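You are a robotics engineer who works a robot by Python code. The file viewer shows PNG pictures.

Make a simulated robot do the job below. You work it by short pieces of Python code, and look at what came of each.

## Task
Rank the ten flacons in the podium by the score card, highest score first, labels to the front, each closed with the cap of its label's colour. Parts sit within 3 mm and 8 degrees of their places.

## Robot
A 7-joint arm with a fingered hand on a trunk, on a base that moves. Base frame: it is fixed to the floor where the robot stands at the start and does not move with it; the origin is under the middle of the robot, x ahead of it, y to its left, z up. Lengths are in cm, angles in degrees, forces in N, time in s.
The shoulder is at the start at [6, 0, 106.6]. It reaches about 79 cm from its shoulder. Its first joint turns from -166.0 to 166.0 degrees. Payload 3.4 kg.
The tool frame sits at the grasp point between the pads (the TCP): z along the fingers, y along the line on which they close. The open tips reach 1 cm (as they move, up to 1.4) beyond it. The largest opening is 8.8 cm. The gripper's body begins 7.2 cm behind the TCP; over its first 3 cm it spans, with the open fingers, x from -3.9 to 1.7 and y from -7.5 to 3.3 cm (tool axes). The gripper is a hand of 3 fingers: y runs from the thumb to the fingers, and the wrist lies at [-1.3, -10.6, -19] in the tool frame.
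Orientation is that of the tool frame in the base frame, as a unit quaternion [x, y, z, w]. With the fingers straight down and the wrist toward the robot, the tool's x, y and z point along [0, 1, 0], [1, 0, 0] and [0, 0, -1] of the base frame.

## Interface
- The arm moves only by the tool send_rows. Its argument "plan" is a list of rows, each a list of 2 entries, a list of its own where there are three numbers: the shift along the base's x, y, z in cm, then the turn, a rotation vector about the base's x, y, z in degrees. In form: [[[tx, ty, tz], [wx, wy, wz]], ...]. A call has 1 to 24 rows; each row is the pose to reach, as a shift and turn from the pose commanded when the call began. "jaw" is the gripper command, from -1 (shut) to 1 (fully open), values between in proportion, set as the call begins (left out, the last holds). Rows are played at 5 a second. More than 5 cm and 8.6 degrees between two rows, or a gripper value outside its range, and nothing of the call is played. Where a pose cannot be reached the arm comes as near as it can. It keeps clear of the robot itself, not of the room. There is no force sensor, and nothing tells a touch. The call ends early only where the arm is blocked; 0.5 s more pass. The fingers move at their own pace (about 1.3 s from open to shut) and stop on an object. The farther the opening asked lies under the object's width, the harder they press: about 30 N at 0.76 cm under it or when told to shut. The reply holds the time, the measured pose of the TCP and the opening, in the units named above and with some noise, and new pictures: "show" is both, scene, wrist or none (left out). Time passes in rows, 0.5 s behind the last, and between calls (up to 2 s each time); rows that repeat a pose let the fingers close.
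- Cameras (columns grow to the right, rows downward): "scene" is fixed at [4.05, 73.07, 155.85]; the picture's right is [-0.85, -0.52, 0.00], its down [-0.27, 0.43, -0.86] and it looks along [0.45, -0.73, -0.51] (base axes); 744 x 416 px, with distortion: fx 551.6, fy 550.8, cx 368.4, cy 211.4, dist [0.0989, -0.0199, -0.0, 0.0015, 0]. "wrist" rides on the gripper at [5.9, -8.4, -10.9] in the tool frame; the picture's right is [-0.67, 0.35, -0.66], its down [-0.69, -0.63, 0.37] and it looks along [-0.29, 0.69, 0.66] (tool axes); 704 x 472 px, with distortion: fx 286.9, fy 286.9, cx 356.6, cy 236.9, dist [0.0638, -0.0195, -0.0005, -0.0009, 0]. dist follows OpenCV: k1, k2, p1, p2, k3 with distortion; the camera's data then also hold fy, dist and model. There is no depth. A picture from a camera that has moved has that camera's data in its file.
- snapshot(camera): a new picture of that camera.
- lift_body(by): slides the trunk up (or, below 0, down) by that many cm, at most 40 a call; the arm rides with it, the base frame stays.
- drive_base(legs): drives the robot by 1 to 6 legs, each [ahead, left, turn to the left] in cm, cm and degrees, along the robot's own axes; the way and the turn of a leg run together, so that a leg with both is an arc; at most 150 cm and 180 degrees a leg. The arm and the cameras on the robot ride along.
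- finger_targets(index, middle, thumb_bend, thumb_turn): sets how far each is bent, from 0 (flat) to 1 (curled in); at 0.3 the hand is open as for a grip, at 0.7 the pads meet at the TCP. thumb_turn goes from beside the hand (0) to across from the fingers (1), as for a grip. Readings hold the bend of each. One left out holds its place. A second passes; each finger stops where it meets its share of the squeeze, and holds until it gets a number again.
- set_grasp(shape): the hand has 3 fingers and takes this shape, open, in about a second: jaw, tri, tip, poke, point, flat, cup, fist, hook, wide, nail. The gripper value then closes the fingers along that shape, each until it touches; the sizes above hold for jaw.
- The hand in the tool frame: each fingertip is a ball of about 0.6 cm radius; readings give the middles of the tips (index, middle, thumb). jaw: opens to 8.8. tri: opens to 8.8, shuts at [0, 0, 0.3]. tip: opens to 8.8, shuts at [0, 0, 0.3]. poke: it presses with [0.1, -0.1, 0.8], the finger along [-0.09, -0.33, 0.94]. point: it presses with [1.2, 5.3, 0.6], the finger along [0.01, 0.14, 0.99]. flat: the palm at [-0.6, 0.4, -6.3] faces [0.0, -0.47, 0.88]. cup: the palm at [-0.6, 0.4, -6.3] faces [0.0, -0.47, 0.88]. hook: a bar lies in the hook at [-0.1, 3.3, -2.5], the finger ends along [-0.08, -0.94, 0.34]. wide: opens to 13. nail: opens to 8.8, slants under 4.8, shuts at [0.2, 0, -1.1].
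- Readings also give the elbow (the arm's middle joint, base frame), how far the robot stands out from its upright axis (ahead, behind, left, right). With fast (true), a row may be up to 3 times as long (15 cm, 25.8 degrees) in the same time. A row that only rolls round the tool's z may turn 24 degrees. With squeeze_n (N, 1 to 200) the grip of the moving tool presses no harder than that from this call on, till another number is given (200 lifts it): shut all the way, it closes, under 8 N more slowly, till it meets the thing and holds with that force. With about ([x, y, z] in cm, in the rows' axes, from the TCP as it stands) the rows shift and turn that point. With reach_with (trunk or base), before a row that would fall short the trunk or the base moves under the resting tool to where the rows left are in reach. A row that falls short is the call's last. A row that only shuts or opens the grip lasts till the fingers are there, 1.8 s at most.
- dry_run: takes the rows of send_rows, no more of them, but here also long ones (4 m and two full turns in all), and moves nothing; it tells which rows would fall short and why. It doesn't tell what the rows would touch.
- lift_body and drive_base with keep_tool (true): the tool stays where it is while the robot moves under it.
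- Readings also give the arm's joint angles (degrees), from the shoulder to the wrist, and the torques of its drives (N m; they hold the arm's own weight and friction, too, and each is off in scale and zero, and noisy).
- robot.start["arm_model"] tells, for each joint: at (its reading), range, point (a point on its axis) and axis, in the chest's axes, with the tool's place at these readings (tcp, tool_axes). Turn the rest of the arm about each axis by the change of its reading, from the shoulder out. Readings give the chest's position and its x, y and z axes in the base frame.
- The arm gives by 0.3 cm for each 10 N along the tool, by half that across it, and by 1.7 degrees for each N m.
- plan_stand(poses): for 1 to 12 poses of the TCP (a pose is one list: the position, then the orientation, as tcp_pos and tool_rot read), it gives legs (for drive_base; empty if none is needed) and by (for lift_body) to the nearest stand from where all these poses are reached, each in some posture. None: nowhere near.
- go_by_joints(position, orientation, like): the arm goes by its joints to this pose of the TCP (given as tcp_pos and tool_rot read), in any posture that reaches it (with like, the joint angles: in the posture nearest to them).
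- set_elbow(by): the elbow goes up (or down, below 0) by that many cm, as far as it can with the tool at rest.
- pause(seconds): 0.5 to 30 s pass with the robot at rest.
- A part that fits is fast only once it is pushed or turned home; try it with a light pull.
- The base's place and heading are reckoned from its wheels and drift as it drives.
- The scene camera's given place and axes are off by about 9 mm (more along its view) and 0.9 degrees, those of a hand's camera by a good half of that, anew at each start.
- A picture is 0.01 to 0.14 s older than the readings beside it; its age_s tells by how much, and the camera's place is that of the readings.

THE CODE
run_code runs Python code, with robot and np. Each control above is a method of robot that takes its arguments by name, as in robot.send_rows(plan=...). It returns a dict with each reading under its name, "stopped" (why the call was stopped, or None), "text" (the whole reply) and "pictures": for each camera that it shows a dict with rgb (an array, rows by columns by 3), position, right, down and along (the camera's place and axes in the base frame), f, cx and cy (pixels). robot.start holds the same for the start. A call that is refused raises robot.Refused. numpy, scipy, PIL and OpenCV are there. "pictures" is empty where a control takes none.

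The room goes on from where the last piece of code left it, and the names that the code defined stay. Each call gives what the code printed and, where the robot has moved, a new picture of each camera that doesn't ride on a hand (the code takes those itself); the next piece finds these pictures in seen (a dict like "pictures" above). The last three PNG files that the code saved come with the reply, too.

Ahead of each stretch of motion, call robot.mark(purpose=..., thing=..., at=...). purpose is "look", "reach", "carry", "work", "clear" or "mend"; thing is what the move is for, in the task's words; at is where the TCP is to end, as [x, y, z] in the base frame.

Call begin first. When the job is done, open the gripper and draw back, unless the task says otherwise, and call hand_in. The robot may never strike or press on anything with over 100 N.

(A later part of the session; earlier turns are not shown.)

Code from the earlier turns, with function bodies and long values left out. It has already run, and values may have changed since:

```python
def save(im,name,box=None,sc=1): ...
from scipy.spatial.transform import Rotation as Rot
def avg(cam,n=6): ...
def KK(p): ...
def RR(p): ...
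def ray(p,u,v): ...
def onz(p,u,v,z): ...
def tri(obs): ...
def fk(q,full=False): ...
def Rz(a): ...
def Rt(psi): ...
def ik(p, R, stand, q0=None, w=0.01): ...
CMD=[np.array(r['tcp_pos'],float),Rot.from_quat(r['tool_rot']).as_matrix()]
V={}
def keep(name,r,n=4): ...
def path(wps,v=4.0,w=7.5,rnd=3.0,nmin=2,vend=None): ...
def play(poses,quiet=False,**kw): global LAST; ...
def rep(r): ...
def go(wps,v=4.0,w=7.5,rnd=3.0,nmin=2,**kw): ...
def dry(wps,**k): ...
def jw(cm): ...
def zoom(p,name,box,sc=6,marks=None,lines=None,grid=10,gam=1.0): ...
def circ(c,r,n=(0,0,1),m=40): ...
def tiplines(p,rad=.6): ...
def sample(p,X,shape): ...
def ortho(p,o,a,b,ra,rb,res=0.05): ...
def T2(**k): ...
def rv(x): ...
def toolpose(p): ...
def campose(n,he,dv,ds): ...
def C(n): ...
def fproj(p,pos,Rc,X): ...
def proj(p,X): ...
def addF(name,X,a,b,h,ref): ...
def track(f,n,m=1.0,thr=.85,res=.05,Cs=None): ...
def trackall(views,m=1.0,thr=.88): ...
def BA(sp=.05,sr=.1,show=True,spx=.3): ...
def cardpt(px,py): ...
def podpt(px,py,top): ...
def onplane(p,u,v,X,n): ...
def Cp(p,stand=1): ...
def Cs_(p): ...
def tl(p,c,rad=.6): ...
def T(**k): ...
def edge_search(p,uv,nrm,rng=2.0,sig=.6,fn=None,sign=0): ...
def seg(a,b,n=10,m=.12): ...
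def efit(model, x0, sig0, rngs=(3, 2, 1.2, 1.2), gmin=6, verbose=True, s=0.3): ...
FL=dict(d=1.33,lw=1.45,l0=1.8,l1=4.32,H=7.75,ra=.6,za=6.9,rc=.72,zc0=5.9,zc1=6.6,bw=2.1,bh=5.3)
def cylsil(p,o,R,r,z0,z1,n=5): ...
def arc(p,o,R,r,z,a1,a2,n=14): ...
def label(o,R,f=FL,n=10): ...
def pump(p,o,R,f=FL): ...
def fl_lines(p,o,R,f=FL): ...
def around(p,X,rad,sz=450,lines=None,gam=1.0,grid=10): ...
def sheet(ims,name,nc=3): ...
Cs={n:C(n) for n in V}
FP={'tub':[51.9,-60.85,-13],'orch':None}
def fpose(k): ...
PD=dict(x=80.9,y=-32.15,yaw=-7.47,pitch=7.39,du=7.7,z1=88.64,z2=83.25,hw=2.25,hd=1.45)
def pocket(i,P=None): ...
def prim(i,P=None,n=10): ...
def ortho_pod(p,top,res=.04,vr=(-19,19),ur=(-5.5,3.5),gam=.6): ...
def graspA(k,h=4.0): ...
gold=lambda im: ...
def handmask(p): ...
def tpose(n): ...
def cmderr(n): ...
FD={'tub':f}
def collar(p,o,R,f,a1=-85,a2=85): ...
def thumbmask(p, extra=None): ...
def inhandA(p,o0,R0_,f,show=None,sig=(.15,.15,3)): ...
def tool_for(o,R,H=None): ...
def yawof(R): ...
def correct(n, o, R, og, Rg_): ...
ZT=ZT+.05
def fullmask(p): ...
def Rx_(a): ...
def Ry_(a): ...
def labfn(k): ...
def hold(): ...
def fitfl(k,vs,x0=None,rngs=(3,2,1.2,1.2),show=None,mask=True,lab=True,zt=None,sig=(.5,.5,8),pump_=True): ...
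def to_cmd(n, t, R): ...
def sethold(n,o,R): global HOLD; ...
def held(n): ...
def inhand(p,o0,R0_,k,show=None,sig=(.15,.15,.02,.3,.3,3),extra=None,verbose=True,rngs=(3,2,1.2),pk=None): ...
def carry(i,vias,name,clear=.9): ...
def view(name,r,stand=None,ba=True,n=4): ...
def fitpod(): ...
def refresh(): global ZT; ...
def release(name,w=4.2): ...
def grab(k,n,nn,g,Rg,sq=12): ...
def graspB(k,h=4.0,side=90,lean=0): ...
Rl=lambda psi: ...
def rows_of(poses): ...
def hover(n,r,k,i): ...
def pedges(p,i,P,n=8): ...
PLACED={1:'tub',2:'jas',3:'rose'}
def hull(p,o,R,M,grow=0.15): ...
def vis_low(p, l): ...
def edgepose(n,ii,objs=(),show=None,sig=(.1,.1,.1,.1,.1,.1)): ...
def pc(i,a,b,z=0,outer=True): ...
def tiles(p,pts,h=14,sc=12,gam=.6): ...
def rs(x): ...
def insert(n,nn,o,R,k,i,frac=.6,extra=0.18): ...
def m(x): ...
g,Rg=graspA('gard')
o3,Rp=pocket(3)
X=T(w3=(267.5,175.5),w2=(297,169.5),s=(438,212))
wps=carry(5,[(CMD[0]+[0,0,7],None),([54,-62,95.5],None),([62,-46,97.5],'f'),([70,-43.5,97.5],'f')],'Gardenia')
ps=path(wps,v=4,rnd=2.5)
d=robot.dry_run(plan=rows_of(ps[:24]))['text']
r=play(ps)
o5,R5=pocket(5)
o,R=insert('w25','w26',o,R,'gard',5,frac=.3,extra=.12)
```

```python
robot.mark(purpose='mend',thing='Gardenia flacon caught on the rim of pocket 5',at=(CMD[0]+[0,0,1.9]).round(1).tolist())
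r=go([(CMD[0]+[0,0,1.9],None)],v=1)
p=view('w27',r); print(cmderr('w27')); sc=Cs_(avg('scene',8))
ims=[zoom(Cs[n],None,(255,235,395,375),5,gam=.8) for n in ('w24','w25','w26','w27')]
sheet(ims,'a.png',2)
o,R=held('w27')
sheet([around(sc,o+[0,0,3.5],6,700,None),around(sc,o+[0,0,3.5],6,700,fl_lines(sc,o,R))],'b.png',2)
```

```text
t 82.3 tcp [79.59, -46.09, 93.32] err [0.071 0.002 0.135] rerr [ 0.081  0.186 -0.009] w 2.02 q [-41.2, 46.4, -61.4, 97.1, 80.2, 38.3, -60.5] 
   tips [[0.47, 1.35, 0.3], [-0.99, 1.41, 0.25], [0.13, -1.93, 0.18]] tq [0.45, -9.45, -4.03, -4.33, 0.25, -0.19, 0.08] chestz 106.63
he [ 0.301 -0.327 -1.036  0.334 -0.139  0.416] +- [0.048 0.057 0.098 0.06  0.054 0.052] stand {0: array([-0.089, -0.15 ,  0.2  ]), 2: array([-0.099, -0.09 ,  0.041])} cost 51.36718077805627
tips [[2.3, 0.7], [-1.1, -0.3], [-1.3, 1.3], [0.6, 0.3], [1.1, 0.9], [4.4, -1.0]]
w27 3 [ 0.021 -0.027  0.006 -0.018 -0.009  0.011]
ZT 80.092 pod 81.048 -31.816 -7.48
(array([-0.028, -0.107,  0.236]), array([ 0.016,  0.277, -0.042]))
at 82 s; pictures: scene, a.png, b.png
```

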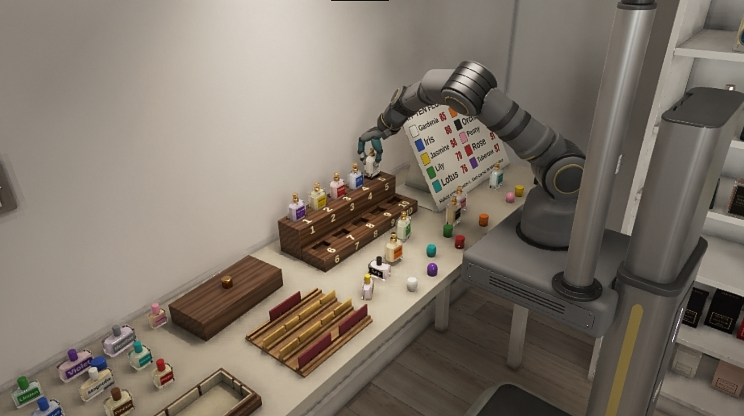

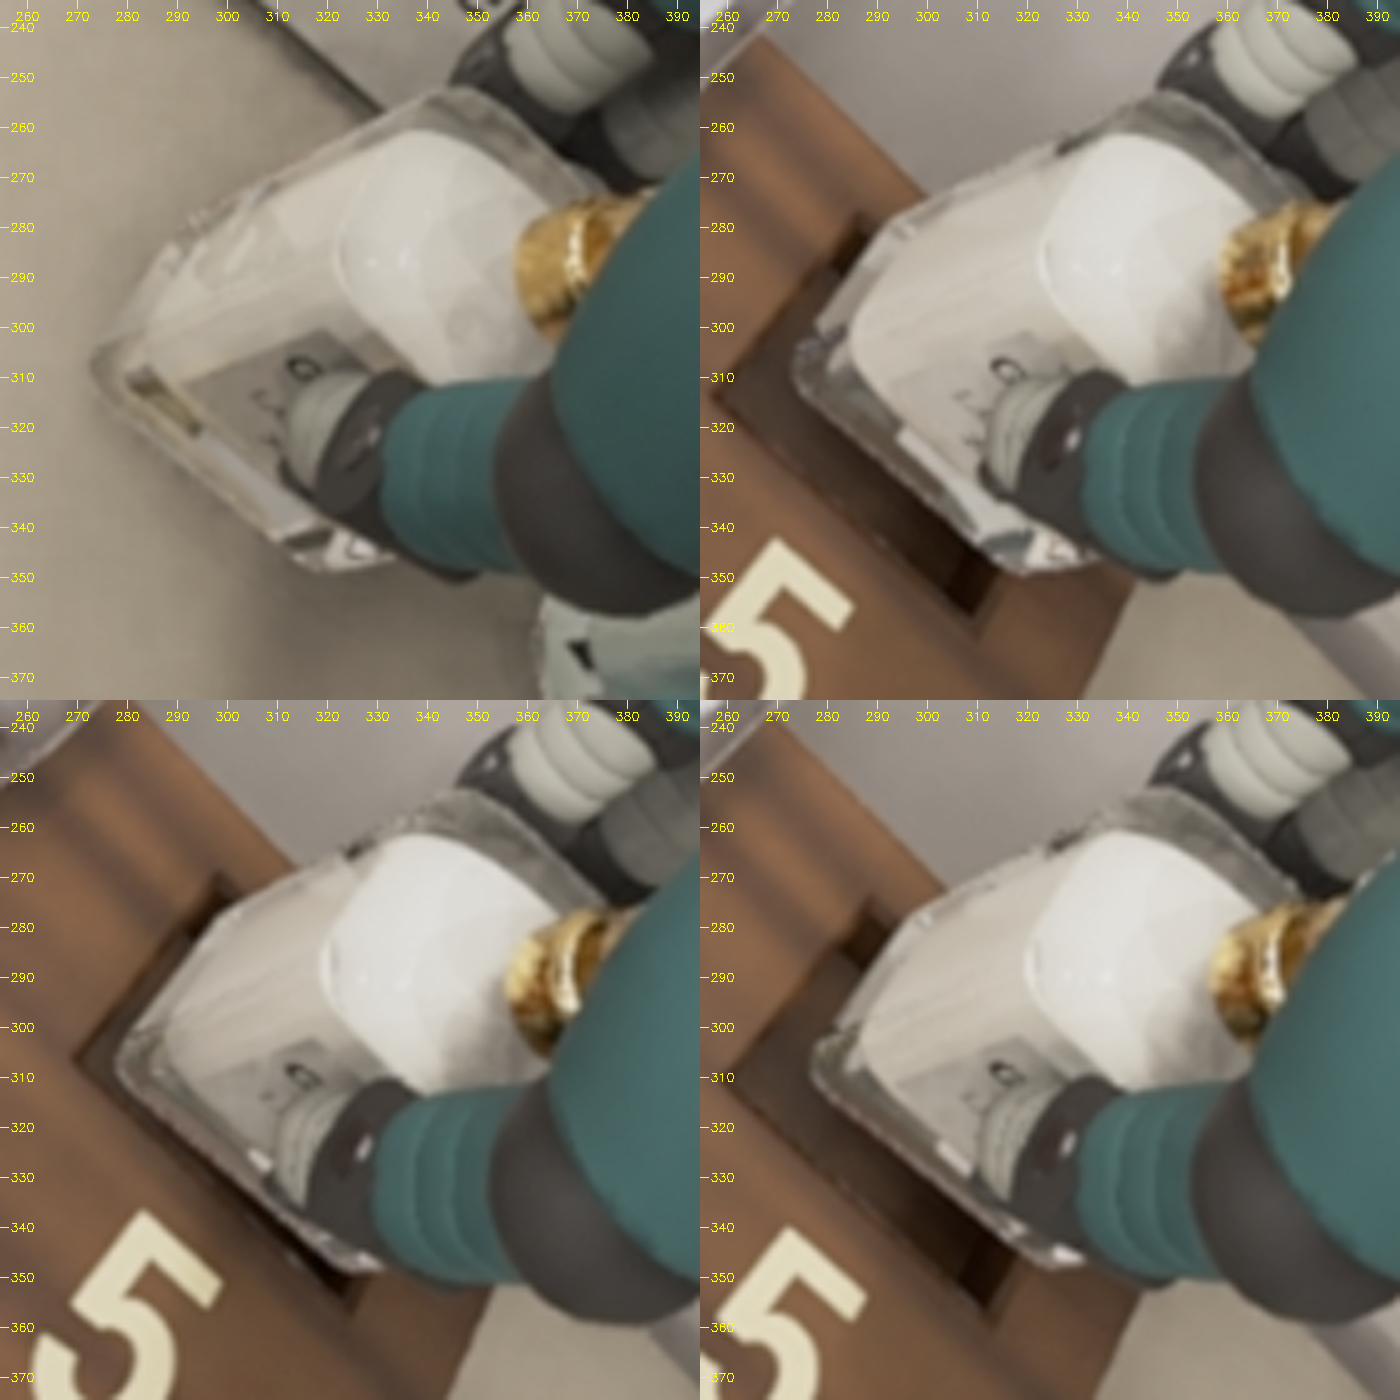

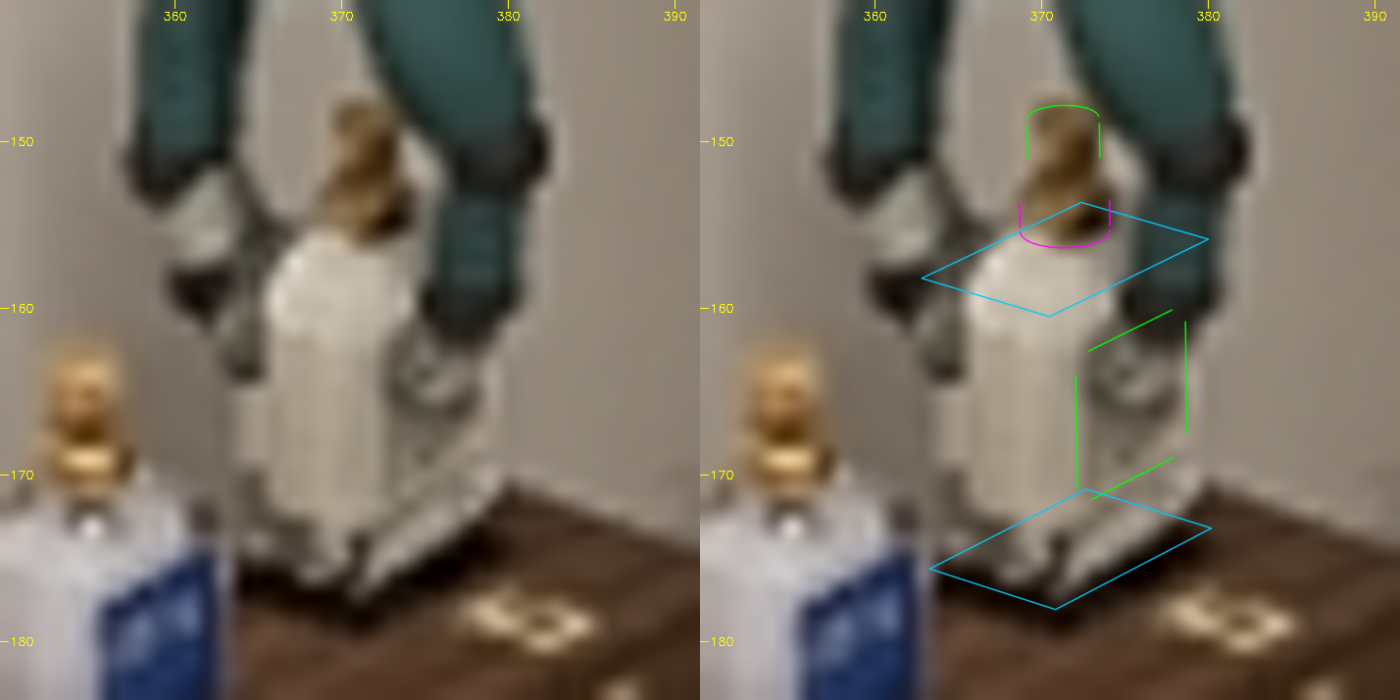

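```python
BODY=dict(bd=1.3,bw=2.03,bh=5.4,r=.25)
def outline(p,o,R,B=None,n=14,m=.1):
    B=B or BODY;r=B['r'];h=np.array([B['bd']-r,B['bw']-r,B['bh']/2-r]);cen=o+R@[0,0,B['bh']/2];c=R.T@(p['position']-cen);out={}
    for ax in range(3):
        a,b=[i for i in range(3) if i!=ax]
        for sa in (1,-1):
            for sb in (1,-1):
                va=sa*c[a]>h[a]+r;vb=sb*c[b]>h[b]+r
                if va==vb: continue
                e0=np.zeros(3);e0[a]=sa*h[a];e0[b]=sb*h[b];e1=e0.copy();e0[ax]=-h[ax];e1[ax]=h[ax]
                d=c-e0;d[ax]=0;nn=np.cross(np.eye(3)[ax],d);nn/=np.linalg.norm(nn)
                if nn[a]*sa+nn[b]*sb<0: nn=-nn
                out[(ax,sa,sb)]=(seg(e0,e1,n,m)+r*nn)@R.T+cen
    return out
o4,R4=pocket(4)
ims=fitfl('iris',['w25','w26','w27'],x0=[o4[0],o4[1],-7.5],zt=o4[2]-PD['dep'],show=None)
oi=np.r_[FP['iris'][:2],o4[2]-PD['dep']];Ri=Rz(FP['iris'][2]);print((oi-o4)@R4)
ims=[around(Cs['w27'],oi+[0,0,3],4,700,[proj(Cs['w27'],l) for l in outline(Cs['w27'],oi,Ri).values()],gam=.8)]
ims+=[around(Cs['w23'],fpose('gard')[0]+[0,0,3],4,700,[proj(Cs['w23'],l) for l in outline(Cs['w23'],*fpose('gard')).values()],gam=1.2)]
ims+=[around(Cs[n],held(n)[0]+[0,0,3],4,700,[proj(Cs[n],l) for l in outline(Cs[n],*held(n)).values()],gam=.8) for n in('w25','w27')]
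sheet(ims,'a.png',2)
```

```text
fit [ 80.038 -39.281  -7.425   1.589   4.265   1.474   1.345   7.824] 
  sd [0.004 0.002 0.144 0.035 0.029 0.004 0.016 0.006] n 231 / 234 med 0.22
[-0.03  -0.14  -1.449]
at 82 s; pictures: a.png
```

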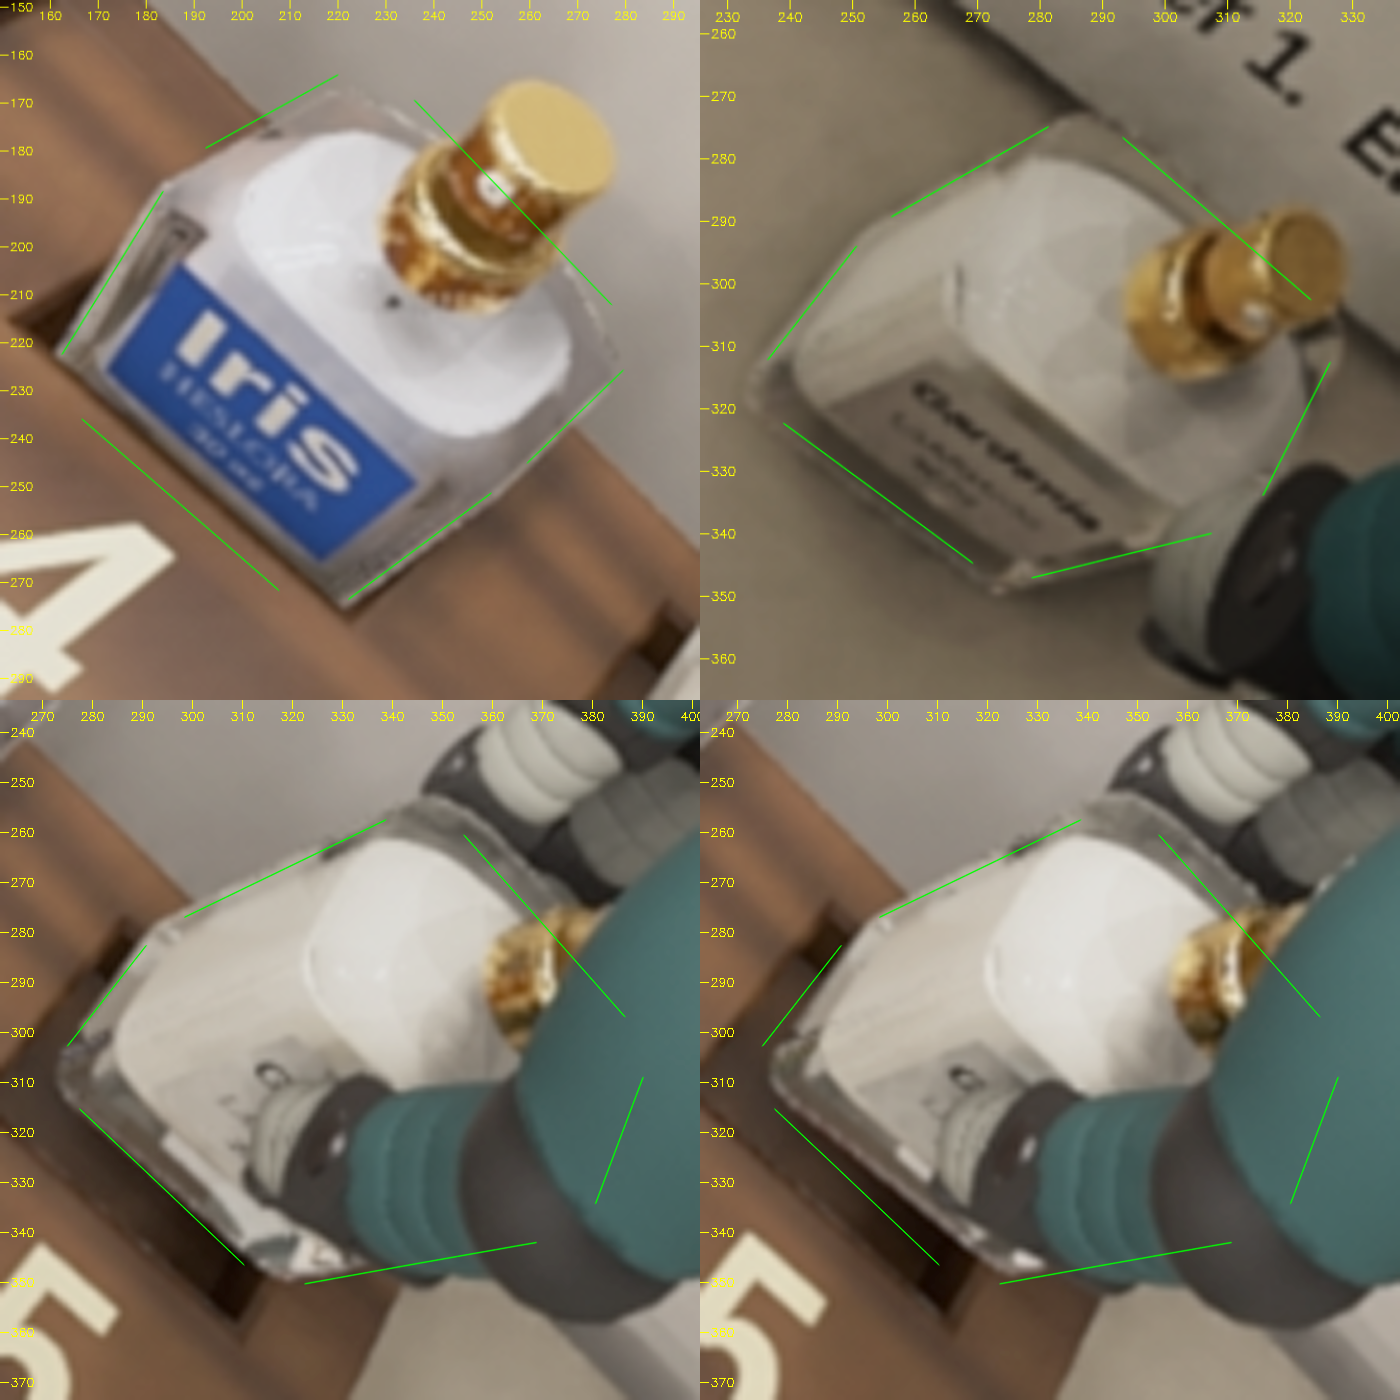

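```python
p=dict(Cs['w23']);p['mask']=thumbmask(p)
def m(x):
    B=dict(bd=x[0],bw=x[1],bh=x[2],r=.2); return [(p,l,dict(gmin=1.5)) for l in outline(p,*fpose('gard'),B).values()]
x=efit(m,[1.33,2.1,5.4],[.05,.05,.1],rngs=(1.2,1,1));BODY=dict(bd=1.31,bw=2.09,bh=5.42,r=.2)
def inhand2(n,o0,R0_,k,sc,sig=(.2,.2,.2,3,3,4),B=None,lab=False,show='a.png',pk=None,rngs=(4,3,2,1.2)):
    p=dict(Cs[n]);p['mask']=thumbmask(p);f=FD.get(k,FL);lf=labfn(k)
    keys=list(outline(p,o0,R0_,B))
    def mk(x):
        D=rv(x[3:]);c=o0+R0_@[0,0,4]; return c+x[:3]+D@(o0-c),D@R0_
    def m(x):
        o,R=mk(x);ol=outline(p,o,R,B)
        out=[(p,ol[a],dict(gmin=4)) for a in keys]+[(p,l,dict(fn=gold)) for l in collar(p,o,R,f)+pump(p,o,R,f)]
        if lab: out+=[(p,l,lf) for l in label(o,R,f,n=20)]
        if sc is not None: out+=[(sc,l,dict(fn=gold,w=1.5)) for l in pump(sc,o,R,f)+collar(sc,o,R,f)]
        return out
    x=efit(m,np.zeros(6),sig,rngs=rngs); o,R=mk(x)
    ex=[(proj(p,l),(255,255,0)) for l in pedges(p,pk,PD)] if pk else []
    sheet([around(q,o+[0,0,3],4.5,700,[proj(q,l) for l in list(outline(q,o,R,B).values())+collar(q,o,R,f)+pump(q,o,R,f)]+(ex if q is p else []),gam=.8) for q in [p]+([sc] if sc else [])],show,2)
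    if pk:
        oi,Ri=pocket(pk);print('offset',(o-oi)@Ri,np.degrees(Rot.from_matrix(Ri.T@R).as_rotvec()))
    return o,R
sc=Cs_(avg('scene',8))
o,R=held('w27'); o5,R5=pocket(5)
o,R=inhand2('w27',o+R5@[.2,-.1,.1],Rz(3)@R,'gard',sc,pk=5)
_=inhand2('w25',*held('w25'),'gard',None,sig=(.2,.2,.05,1,1,3),pk=5,show='b.png')
```

```text
fit [1.292 2.076 5.405] 
  sd [0.006 0.005 0.015] n 61 / 84 med 0.22
fit [-0.197  0.145  0.168 -3.047 -3.081  0.494] 
  sd [0.018 0.015 0.022 0.174 0.194 0.278] n 97 / 180 med 0.21
offset [ 0.177 -0.167  0.622] [-1.853 -2.513  3.335]
fit [ 0.057 -0.04  -0.037 -0.11  -0.534  2.588] 
  sd [0.025 0.018 0.035 0.164 0.195 0.266] n 59 / 132 med 0.14
offset [0.032 0.076 0.859] [1.189 0.622 2.426]
at 82 s; pictures: a.png, b.png
```

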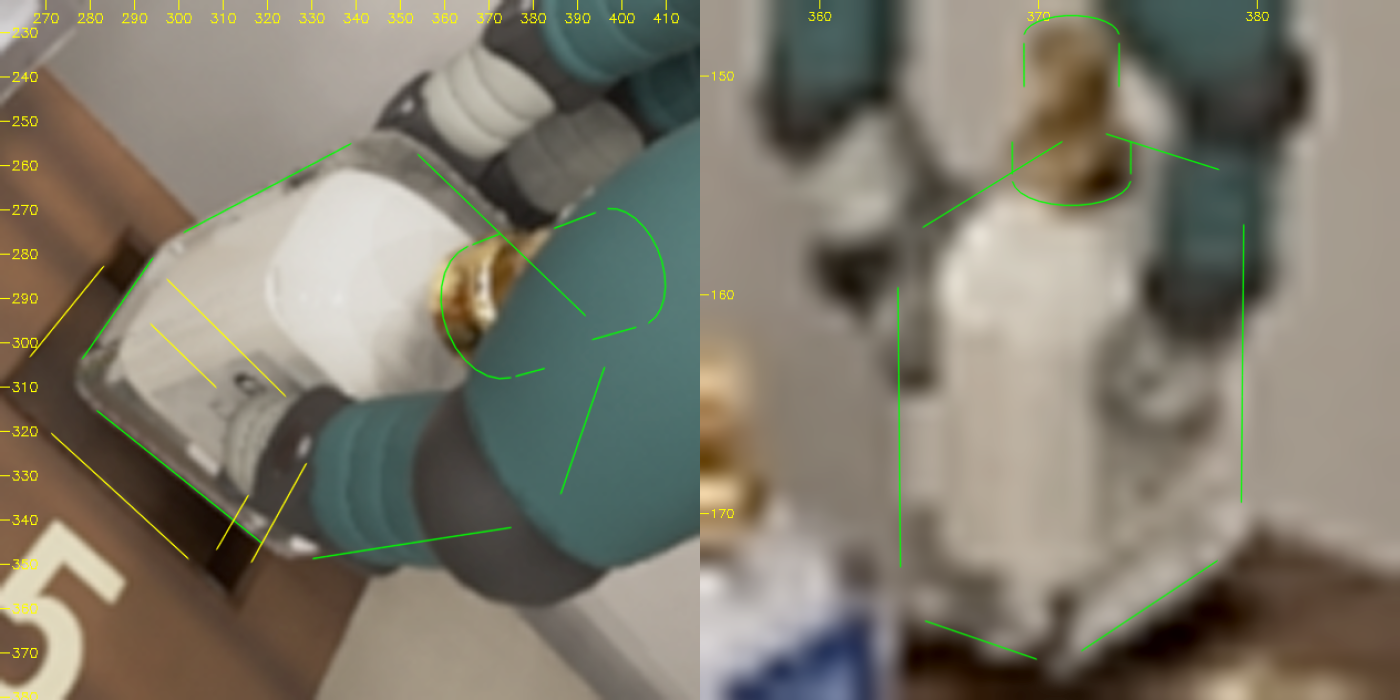

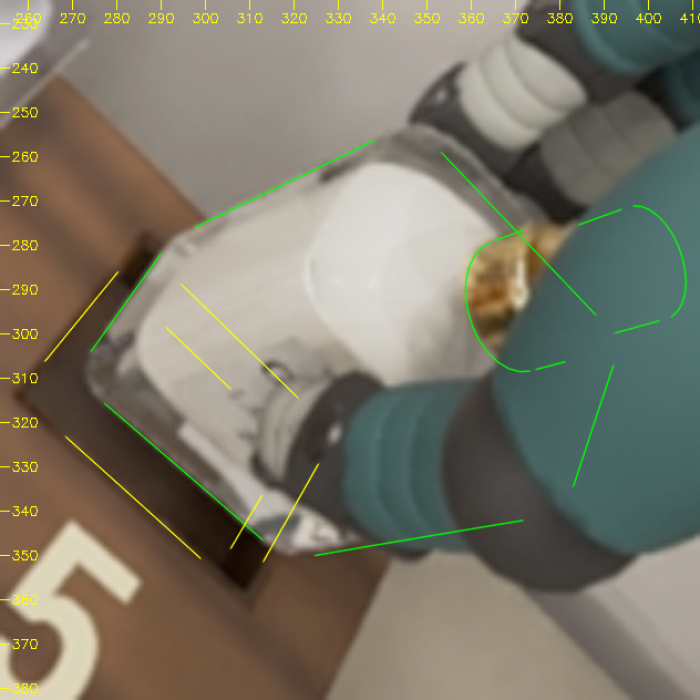

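```python
gold0=gold
def gold2(im): return np.clip((im[...,0]-im[...,2])/(im[...,0]+im[...,2]+20),.07,.36)*250
gold=gold2
o,R=inhand2('w27',o+[0,0,-.1],R,'gard',sc,pk=5)
o_b,R_b=inhand2('w26',*(lambda t,Rw,t7,R7:(t+Rw@R7.T@(o-t7),Rw@R7.T@R))(*tpose('w26'),*tpose('w27')),'gard',None,pk=5,sig=(.2,.2,.05,1,1,2),show='b.png')
```

```text
fit [ 0.116 -0.071 -0.146 -0.183  0.102  0.106] 
  sd [0.018 0.014 0.025 0.13  0.143 0.275] n 99 / 180 med 0.25
offset [ 0.296 -0.235  0.376] [-2.044 -2.432  3.447]
fit [-0.08  -0.017  0.013 -0.622 -1.878 -1.989] 
  sd [0.028 0.02  0.038 0.147 0.196 0.263] n 58 / 132 med 0.2
offset [ 0.27  -0.25  -0.664] [-2.573 -4.659  1.39 ]
at 82 s; pictures: a.png, b.png
```

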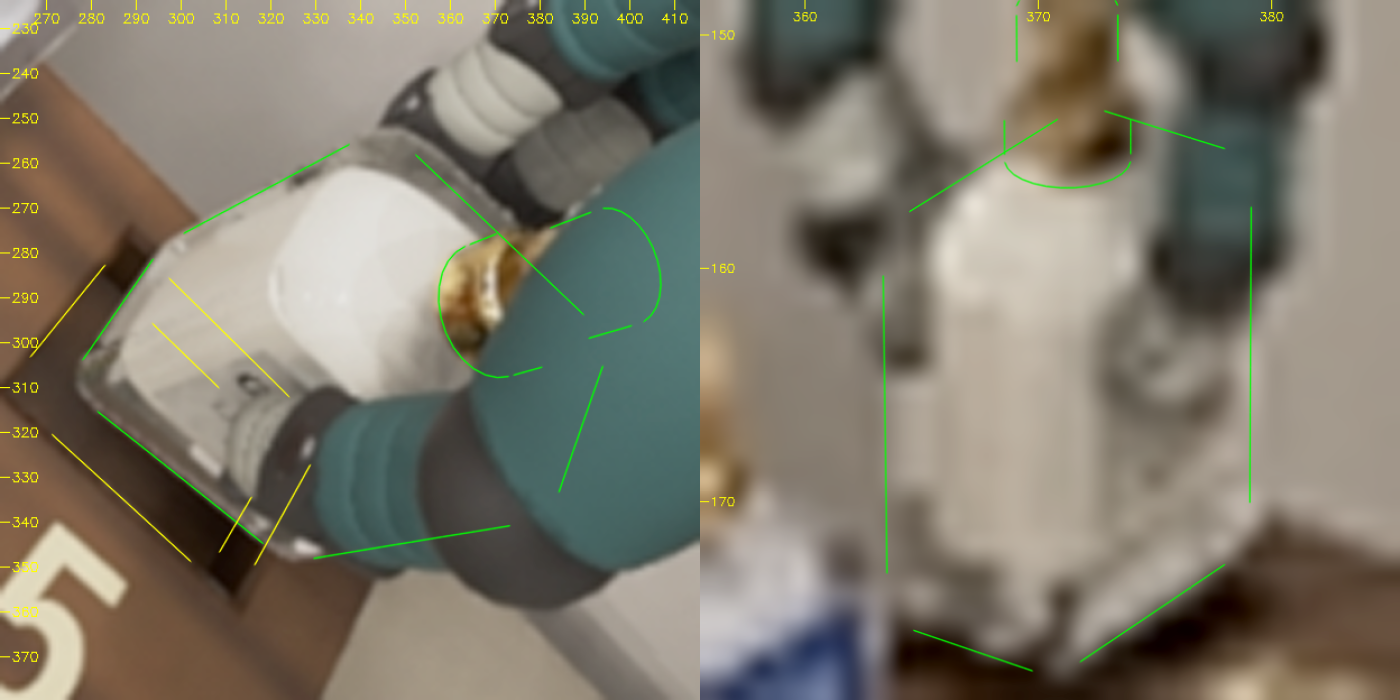

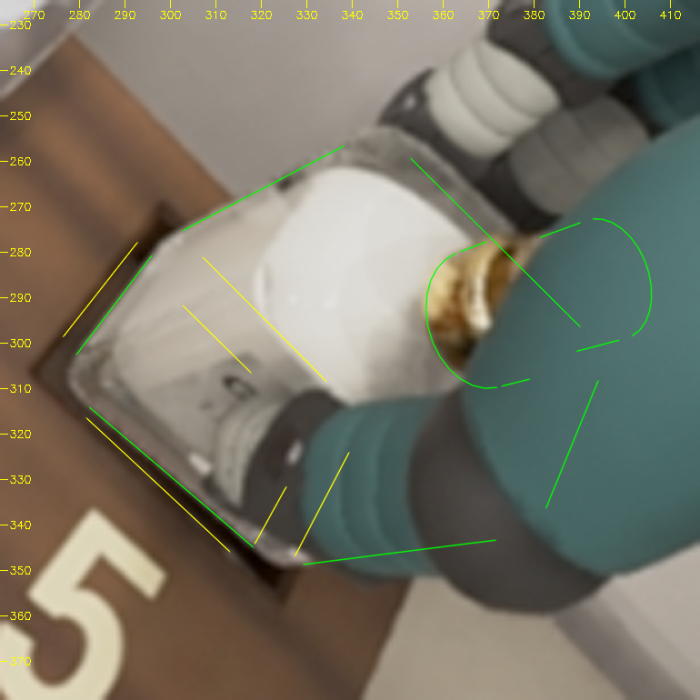

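```python
o=o5+R5@[.21,-.19,.55]; sethold('w27',o,R)
tg,Rg=correct('w27',o,R,o5+[0,0,0.0],R5)
robot.mark(purpose='carry',thing='Gardenia flacon to pocket 5',at=(tg-[0,0,1.4]).round(1).tolist())
r=go([(tg+[0,0,.45],Rg),(tg,Rg)],v=.6,rnd=.2)
p=view('w28',r); print(cmderr('w28')); sc=Cs_(avg('scene',8)); o5,R5=pocket(5)
o,R=held('w28');print((o-o5)@R5)
o,R=inhand2('w28',o,R,'gard',sc,pk=5,sig=(.1,.1,.03,1,1,1.5))
```

```text
HOLD [-0.462 -0.183  3.837] [-1.864 -1.501  0.191]
t 83.3 tcp [79.57, -46.09, 92.73] err [ 0.067 -0.04   0.089] rerr [-0.301  0.157 -0.123] w 1.93 q [-40.8, 48.4, -61.8, 95.3, 77.9, 40.1, -53.3] 
   tips [[0.47, 1.35, 0.3], [-0.99, 1.41, 0.25], [0.17, -2.0, 0.33]] tq [0.21, -9.82, -4.05, -4.11, 0.36, -0.35, -0.01] chestz 106.63
few features 2
ZT 80.092 pod 81.049 -31.817 -7.48
(array([-0.026, -0.014,  0.333]), array([-0.265,  0.059,  0.08 ]))
[0.006 0.074 0.098]
fit [-0.068  0.091 -0.026 -0.888 -1.612 -3.405] 
  sd [0.015 0.012 0.022 0.118 0.151 0.255] n 109 / 180 med 0.39
offset [0.044 0.105 0.075] [-0.945 -1.959 -3.297]
at 83 s; pictures: scene, a.png
```

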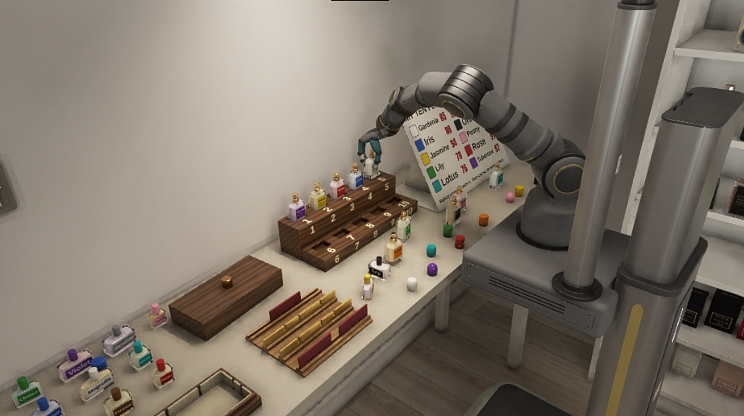

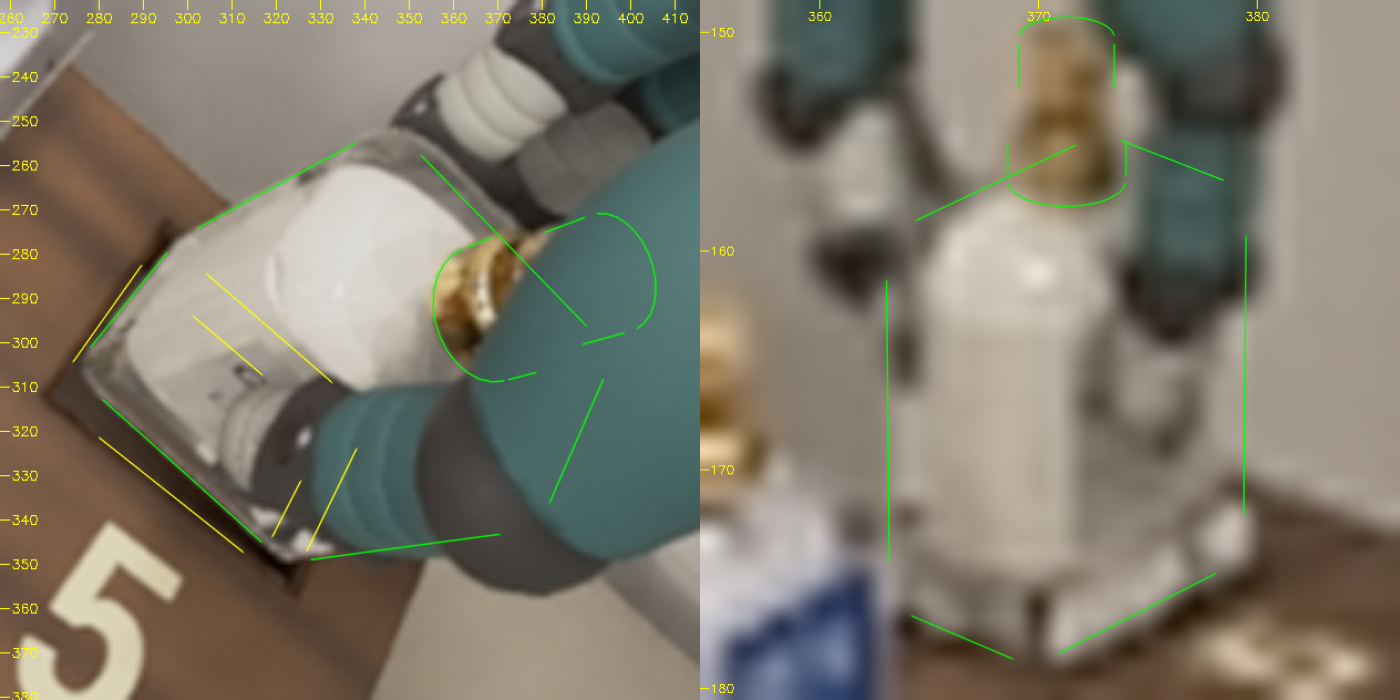

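```python
sethold('w28',o,R)
e=Rot.from_matrix(R5.T@R).as_rotvec()
tg,Rg=correct('w28',o,R,o5+R5@[-.02,.02,-PD['dep']-.05],R5@Rot.from_rotvec(e*[.4,.4,.2]).as_matrix())
r=go([(tg+[0,0,1.6],Rg),(tg,Rg)],v=.5,rnd=.1,w=2)
p=view('w29',r); print(cmderr('w29')); sc=Cs_(avg('scene',8)); o5,R5=pocket(5)
o,R=held('w29');print((o-o5)@R5)
sheet([around(q,o+[0,0,3],4.5,700,fl_lines(q,o,R),gam=.8) for q in (p,sc)],'a.png',2)
```

```text
HOLD [-0.432 -0.144  3.86 ] [-3.604 -2.137  3.59 ]
t 85.3 tcp [79.5, -46.27, 91.34] err [ 0.011 -0.112  0.276] rerr [-0.175  0.019  0.083] w 1.95 q [-37.2, 49.4, -58.6, 94.0, 79.3, 41.4, -57.4] 
   tips [[0.47, 1.35, 0.3], [-0.99, 1.41, 0.25], [0.17, -2.0, 0.33]] tq [-0.58, -8.67, -3.24, -3.24, 0.03, 0.19, 0.04] chestz 106.64
he [ 0.301 -0.333 -1.066  0.337 -0.138  0.421] +- [0.048 0.056 0.097 0.06  0.054 0.051] stand {0: array([-0.078, -0.139,  0.193]), 2: array([-0.091, -0.093,  0.035])} cost 54.79300662549921
tips [[2.0, 0.8], [-1.4, -0.3], [-1.6, 1.4], [0.3, 0.3], [0.8, 0.8], [4.1, -1.2]]
w29 3 [ 0.077 -0.046 -0.019  0.005 -0.025 -0.069]
ZT 80.125 pod 81.039 -31.819 -7.49
(array([-0.011, -0.13 ,  0.34 ]), array([-0.043,  0.174,  0.171]))
[ 0.014 -0.079 -1.527]
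at 85 s; pictures: scene, a.png
```

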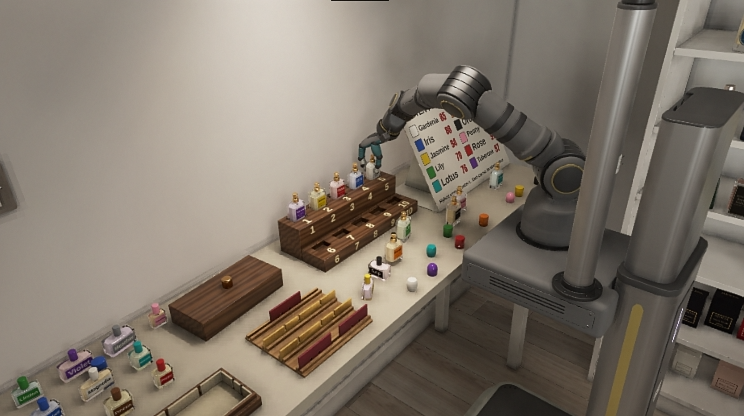

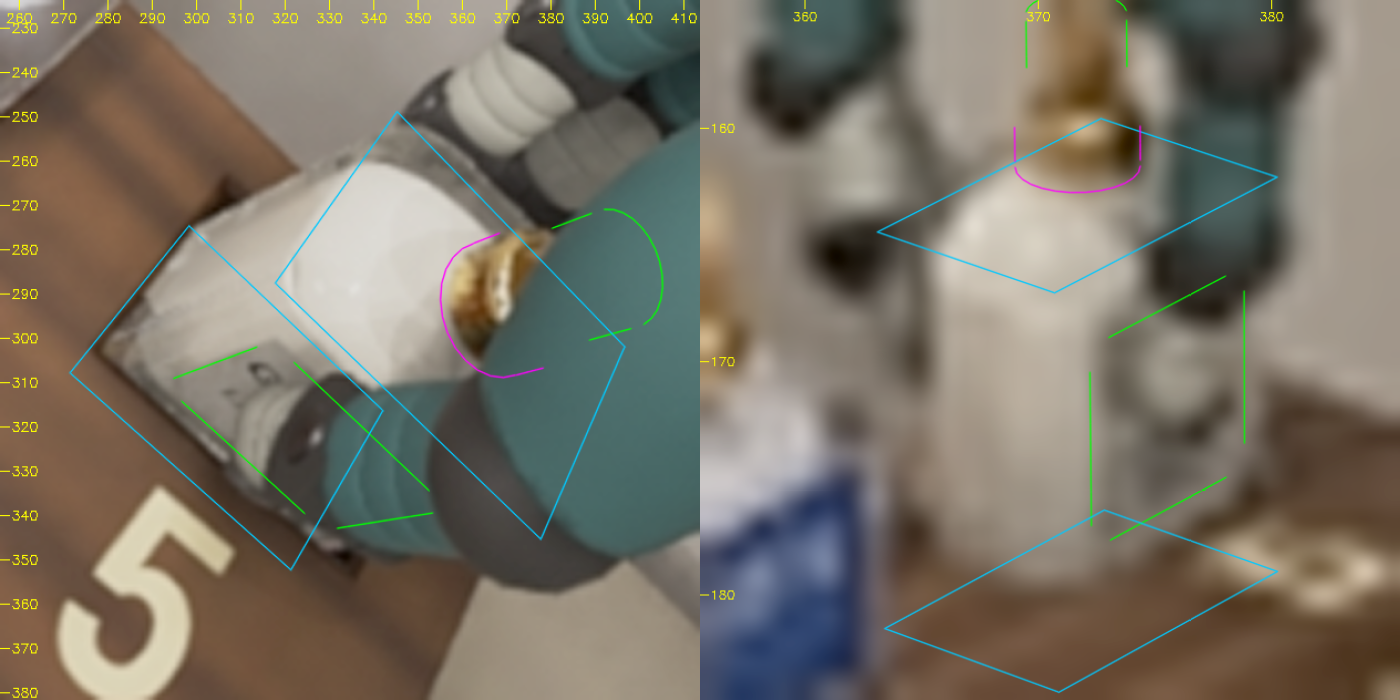

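```python
PLACED[5]='gard'
ims=fitfl('orch',['w4','w3','w7'],x0=[54.65,-48.45,-4.3])+fitfl('peony',['w4','w23','w3'],x0=[55.85,-54.7,-9])
sheet(ims,'a.png')
g,Rg=graspB('orch',side=90,lean=-10)
wps=[(CMD[0]+[0,0,7],None),([70,-43.5,99],Rt(15)),([58,-46,96],Rt(70)@Ry_(-7)),(g+[0,0,8],Rg),(g+[0,0,5.2],Rg)]
ps=path(wps,v=4,w=8,rnd=2.5); d=robot.dry_run(plan=rows_of(ps[:24]))['text'];print(len(ps),d)
assert d.startswith('every row')
release('Gardenia flacon',5.0)
robot.mark(purpose='reach',thing='Orchid flacon',at=g.round(1).tolist())
r=play(ps)
p=view('w30',r); print(cmderr('w30'))
zoom(p,'b.png',(0,0,704,472),2,lines=fl_lines(p,*fpose('orch'),FD['orch'])+tl(V['w30'],p),grid=0)
```

```text
Traceback (most recent call last):
  File "code65", line 3, in <module>
    ims=fitfl('orch',['w4','w3','w7'],x0=[54.65,-48.45,-4.3])+fitfl('peony',['w4','w23','w3'],x0=[55.85,-54.7,-9])
        ~~~~~^^^^^^^^^^^^^^^^^^^^^^^^^^^^^^^^^^^^^^^^^^^^^^^^
  File "code34", line 19, in fitfl
    x=efit(m,np.r_[x0,[f0[a] for a in('l0','l1','lw','d','H')]],list(sig)+[.1,.1,.05,.03,.02],rngs=rngs)
  File "code15", line 32, in efit
    r_=least_squares(f,x,x_scale=sig0); x=r_.x
  File "code15", line 29, in f
    e=np.concatenate([((proj(it[0],it[1])-t)*n).sum(1)*w for it,(t,n,w) in zip(model(x),tg)])
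                        ~~~~~~~~~~~~~~~~~^~
ValueError: operands could not be broadcast together with shapes (10,2) (14,2)
at 85 s; pictures: none, as the robot has not moved
```

```python
def seeslabel(p,o,R,thr):
    c=R.T@(p['position']-o-R@[0,0,3]); return -c[0]/np.linalg.norm(c)>thr
def fitfl(k,vs,x0=None,rngs=(3,2,1.2,1.2),show=None,mask=True,lab=True,zt=None,sig=(.5,.5,8)):
    x0=FP[k] if x0 is None else x0; f0=FL; zt=ZT if zt is None else zt
    ps=[]
    for p in vs:
        p=dict(Cs[p]) if isinstance(p,str) else dict(p)
        if mask and 'tips' in p and p['rgb'].shape[1]==704: p['mask']=fullmask(p)
        ps.append(p)
    def mk(x):
        f=dict(f0);f.update(l0=x[3],l1=x[4],lw=x[5],d=x[6],H=x[7]);return np.array([x[0],x[1],zt]),Rz(x[2]),f
    lf=labfn(k); xi=np.r_[x0,[f0[a] for a in('l0','l1','lw','d','H')]]; vis=[lab and seeslabel(p,*mk(xi)[:2],.25) for p in ps]
    def m(x):
        o,R,f=mk(x);out=[]
        for p,v_ in zip(ps,vis):
            if v_: out+=[(p,l,lf) for l in label(o,R,f)]
            out+=[(p,l,dict(fn=gold0 if k in('orch','ner') else gold2)) for l in pump(p,o,R,f)+collar(p,o,R,f)[:1]]
        return out
    x=efit(m,xi,list(sig)+[.05,.05,.03,.02,.02],rngs=rngs)
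    o,R,f=mk(x);FP[k]=x[:3];FD[k]=f
    ims=[around(p,o+[0,0,4],5,480,fl_lines(p,o,R,f)) for p in ps]
    if show: sheet(ims,show)
    return ims
def inhand(p,o0,R0_,k,show=None,sig=(.15,.15,.02,.3,.3,3),extra=None,verbose=True,rngs=(3,2,1.2),pk=None):
    p=dict(p);p['mask']=thumbmask(p);f=FD.get(k,FL);lf=labfn(k);qs=[p]+(extra or []);vis=[seeslabel(q,o0,R0_,.2) for q in qs]
    def mk(x):
        D=rv(x[3:]);c=o0+R0_@[0,0,4]; return c+x[:3]+D@(o0-c),D@R0_
    def m(x):
        o,R=mk(x);out=[]
        for q,v_ in zip(qs,vis):
            if v_: out+=[(q,l,lf) for l in label(o,R,f,n=24 if q is p else 8)]
            if q is p: out+=[(q,l,dict(fn=gold0 if k in('orch','ner') else gold2)) for l in collar(q,o,R,f)+pump(q,o,R,f)]
        return out
    x=efit(m,np.zeros(6),sig,rngs=rngs,verbose=verbose); o,R=mk(x)
    if show:
        ex=[(proj(p,l),(255,255,0)) for l in pedges(p,pk,PD)] if pk else []
        sheet([around(q,o+[0,0,3],5,700,fl_lines(q,o,R,f)+(ex if q is p else []),gam=.8) for q in qs],show,2)
    return o,R
ims=fitfl('orch',['w4','w3','w2'],x0=[54.65,-48.45,-4.3])+fitfl('peony',['w4','w23','w3'],x0=[55.85,-54.7,-9])
sheet(ims,'a.png')
g,Rg=graspB('orch',side=90,lean=-10)
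wps=[(CMD[0]+[0,0,7],None),([70,-43.5,99],Rt(15)),([58,-46,96],Rt(70)@Ry_(-7)),(g+[0,0,8],Rg),(g+[0,0,5.2],Rg)]
ps=path(wps,v=4,w=8,rnd=2.5); d=robot.dry_run(plan=rows_of(ps[:24]))['text'];print(len(ps),d)
assert d.startswith('every row')
release('Gardenia flacon',5.0)
robot.mark(purpose='reach',thing='Orchid flacon',at=g.round(1).tolist())
r=play(ps)
p=view('w30',r); print(cmderr('w30'))
_=zoom(p,'b.png',(0,0,704,472),2,lines=fl_lines(p,*fpose('orch'),FD['orch'])+tl(V['w30'],p),grid=0)
```

```text
fit [ 54.508 -48.384  -4.661   1.591   4.342   1.48    1.344   7.828] 
  sd [0.005 0.003 0.181 0.018 0.013 0.004 0.007 0.008] n 217 / 234 med 0.17
fit [ 55.771 -54.645  -9.624   1.539   4.315   1.481   1.315   7.765] 
  sd [0.005 0.003 0.137 0.014 0.012 0.003 0.006 0.008] n 214 / 234 med 0.22
16 every row is in reach
fingertips at the last pose, as now bent (base frame): [[54.0, -46.9, 89.3], [55.3, -47.1, 89.5], [54.0, -50.4, 89.3]]
t 90.9 tcp [54.31, -48.4, 89.76] err [ 0.038 -0.066  0.173] rerr [0.057 0.004 0.062] w 5.17 q [-21.5, 27.9, -59.2, 126.1, 58.4, 77.1, -169.5] 
   tips [[0.52, 3.16, 0.38], [-0.9, 3.13, 0.29], [-0.01, -3.26, 0.32]] tq [-0.55, -6.49, -2.07, -3.0, 0.1, 0.33, 0.06] chestz 106.64
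he [ 0.282 -0.3   -1.032  0.336 -0.135  0.412] +- [0.041 0.041 0.088 0.058 0.051 0.05 ] stand {0: array([-0.081, -0.152,  0.192]), 2: array([-0.094, -0.093,  0.037])} cost 55.54844437521041
tips [[2.1, 0.7], [-1.4, -0.3], [-1.6, 1.4], [0.4, 0.4], [0.6, 1.2], [3.8, -0.6]]
w30 3 [-0.007  0.019  0.01   0.009 -0.014  0.026]
ZT 80.095 pod 81.068 -31.840 -7.48
(array([-0.047, -0.128,  0.21 ]), array([ 0.063, -0.016,  0.225]))
at 91 s; pictures: scene, a.png, b.png
```

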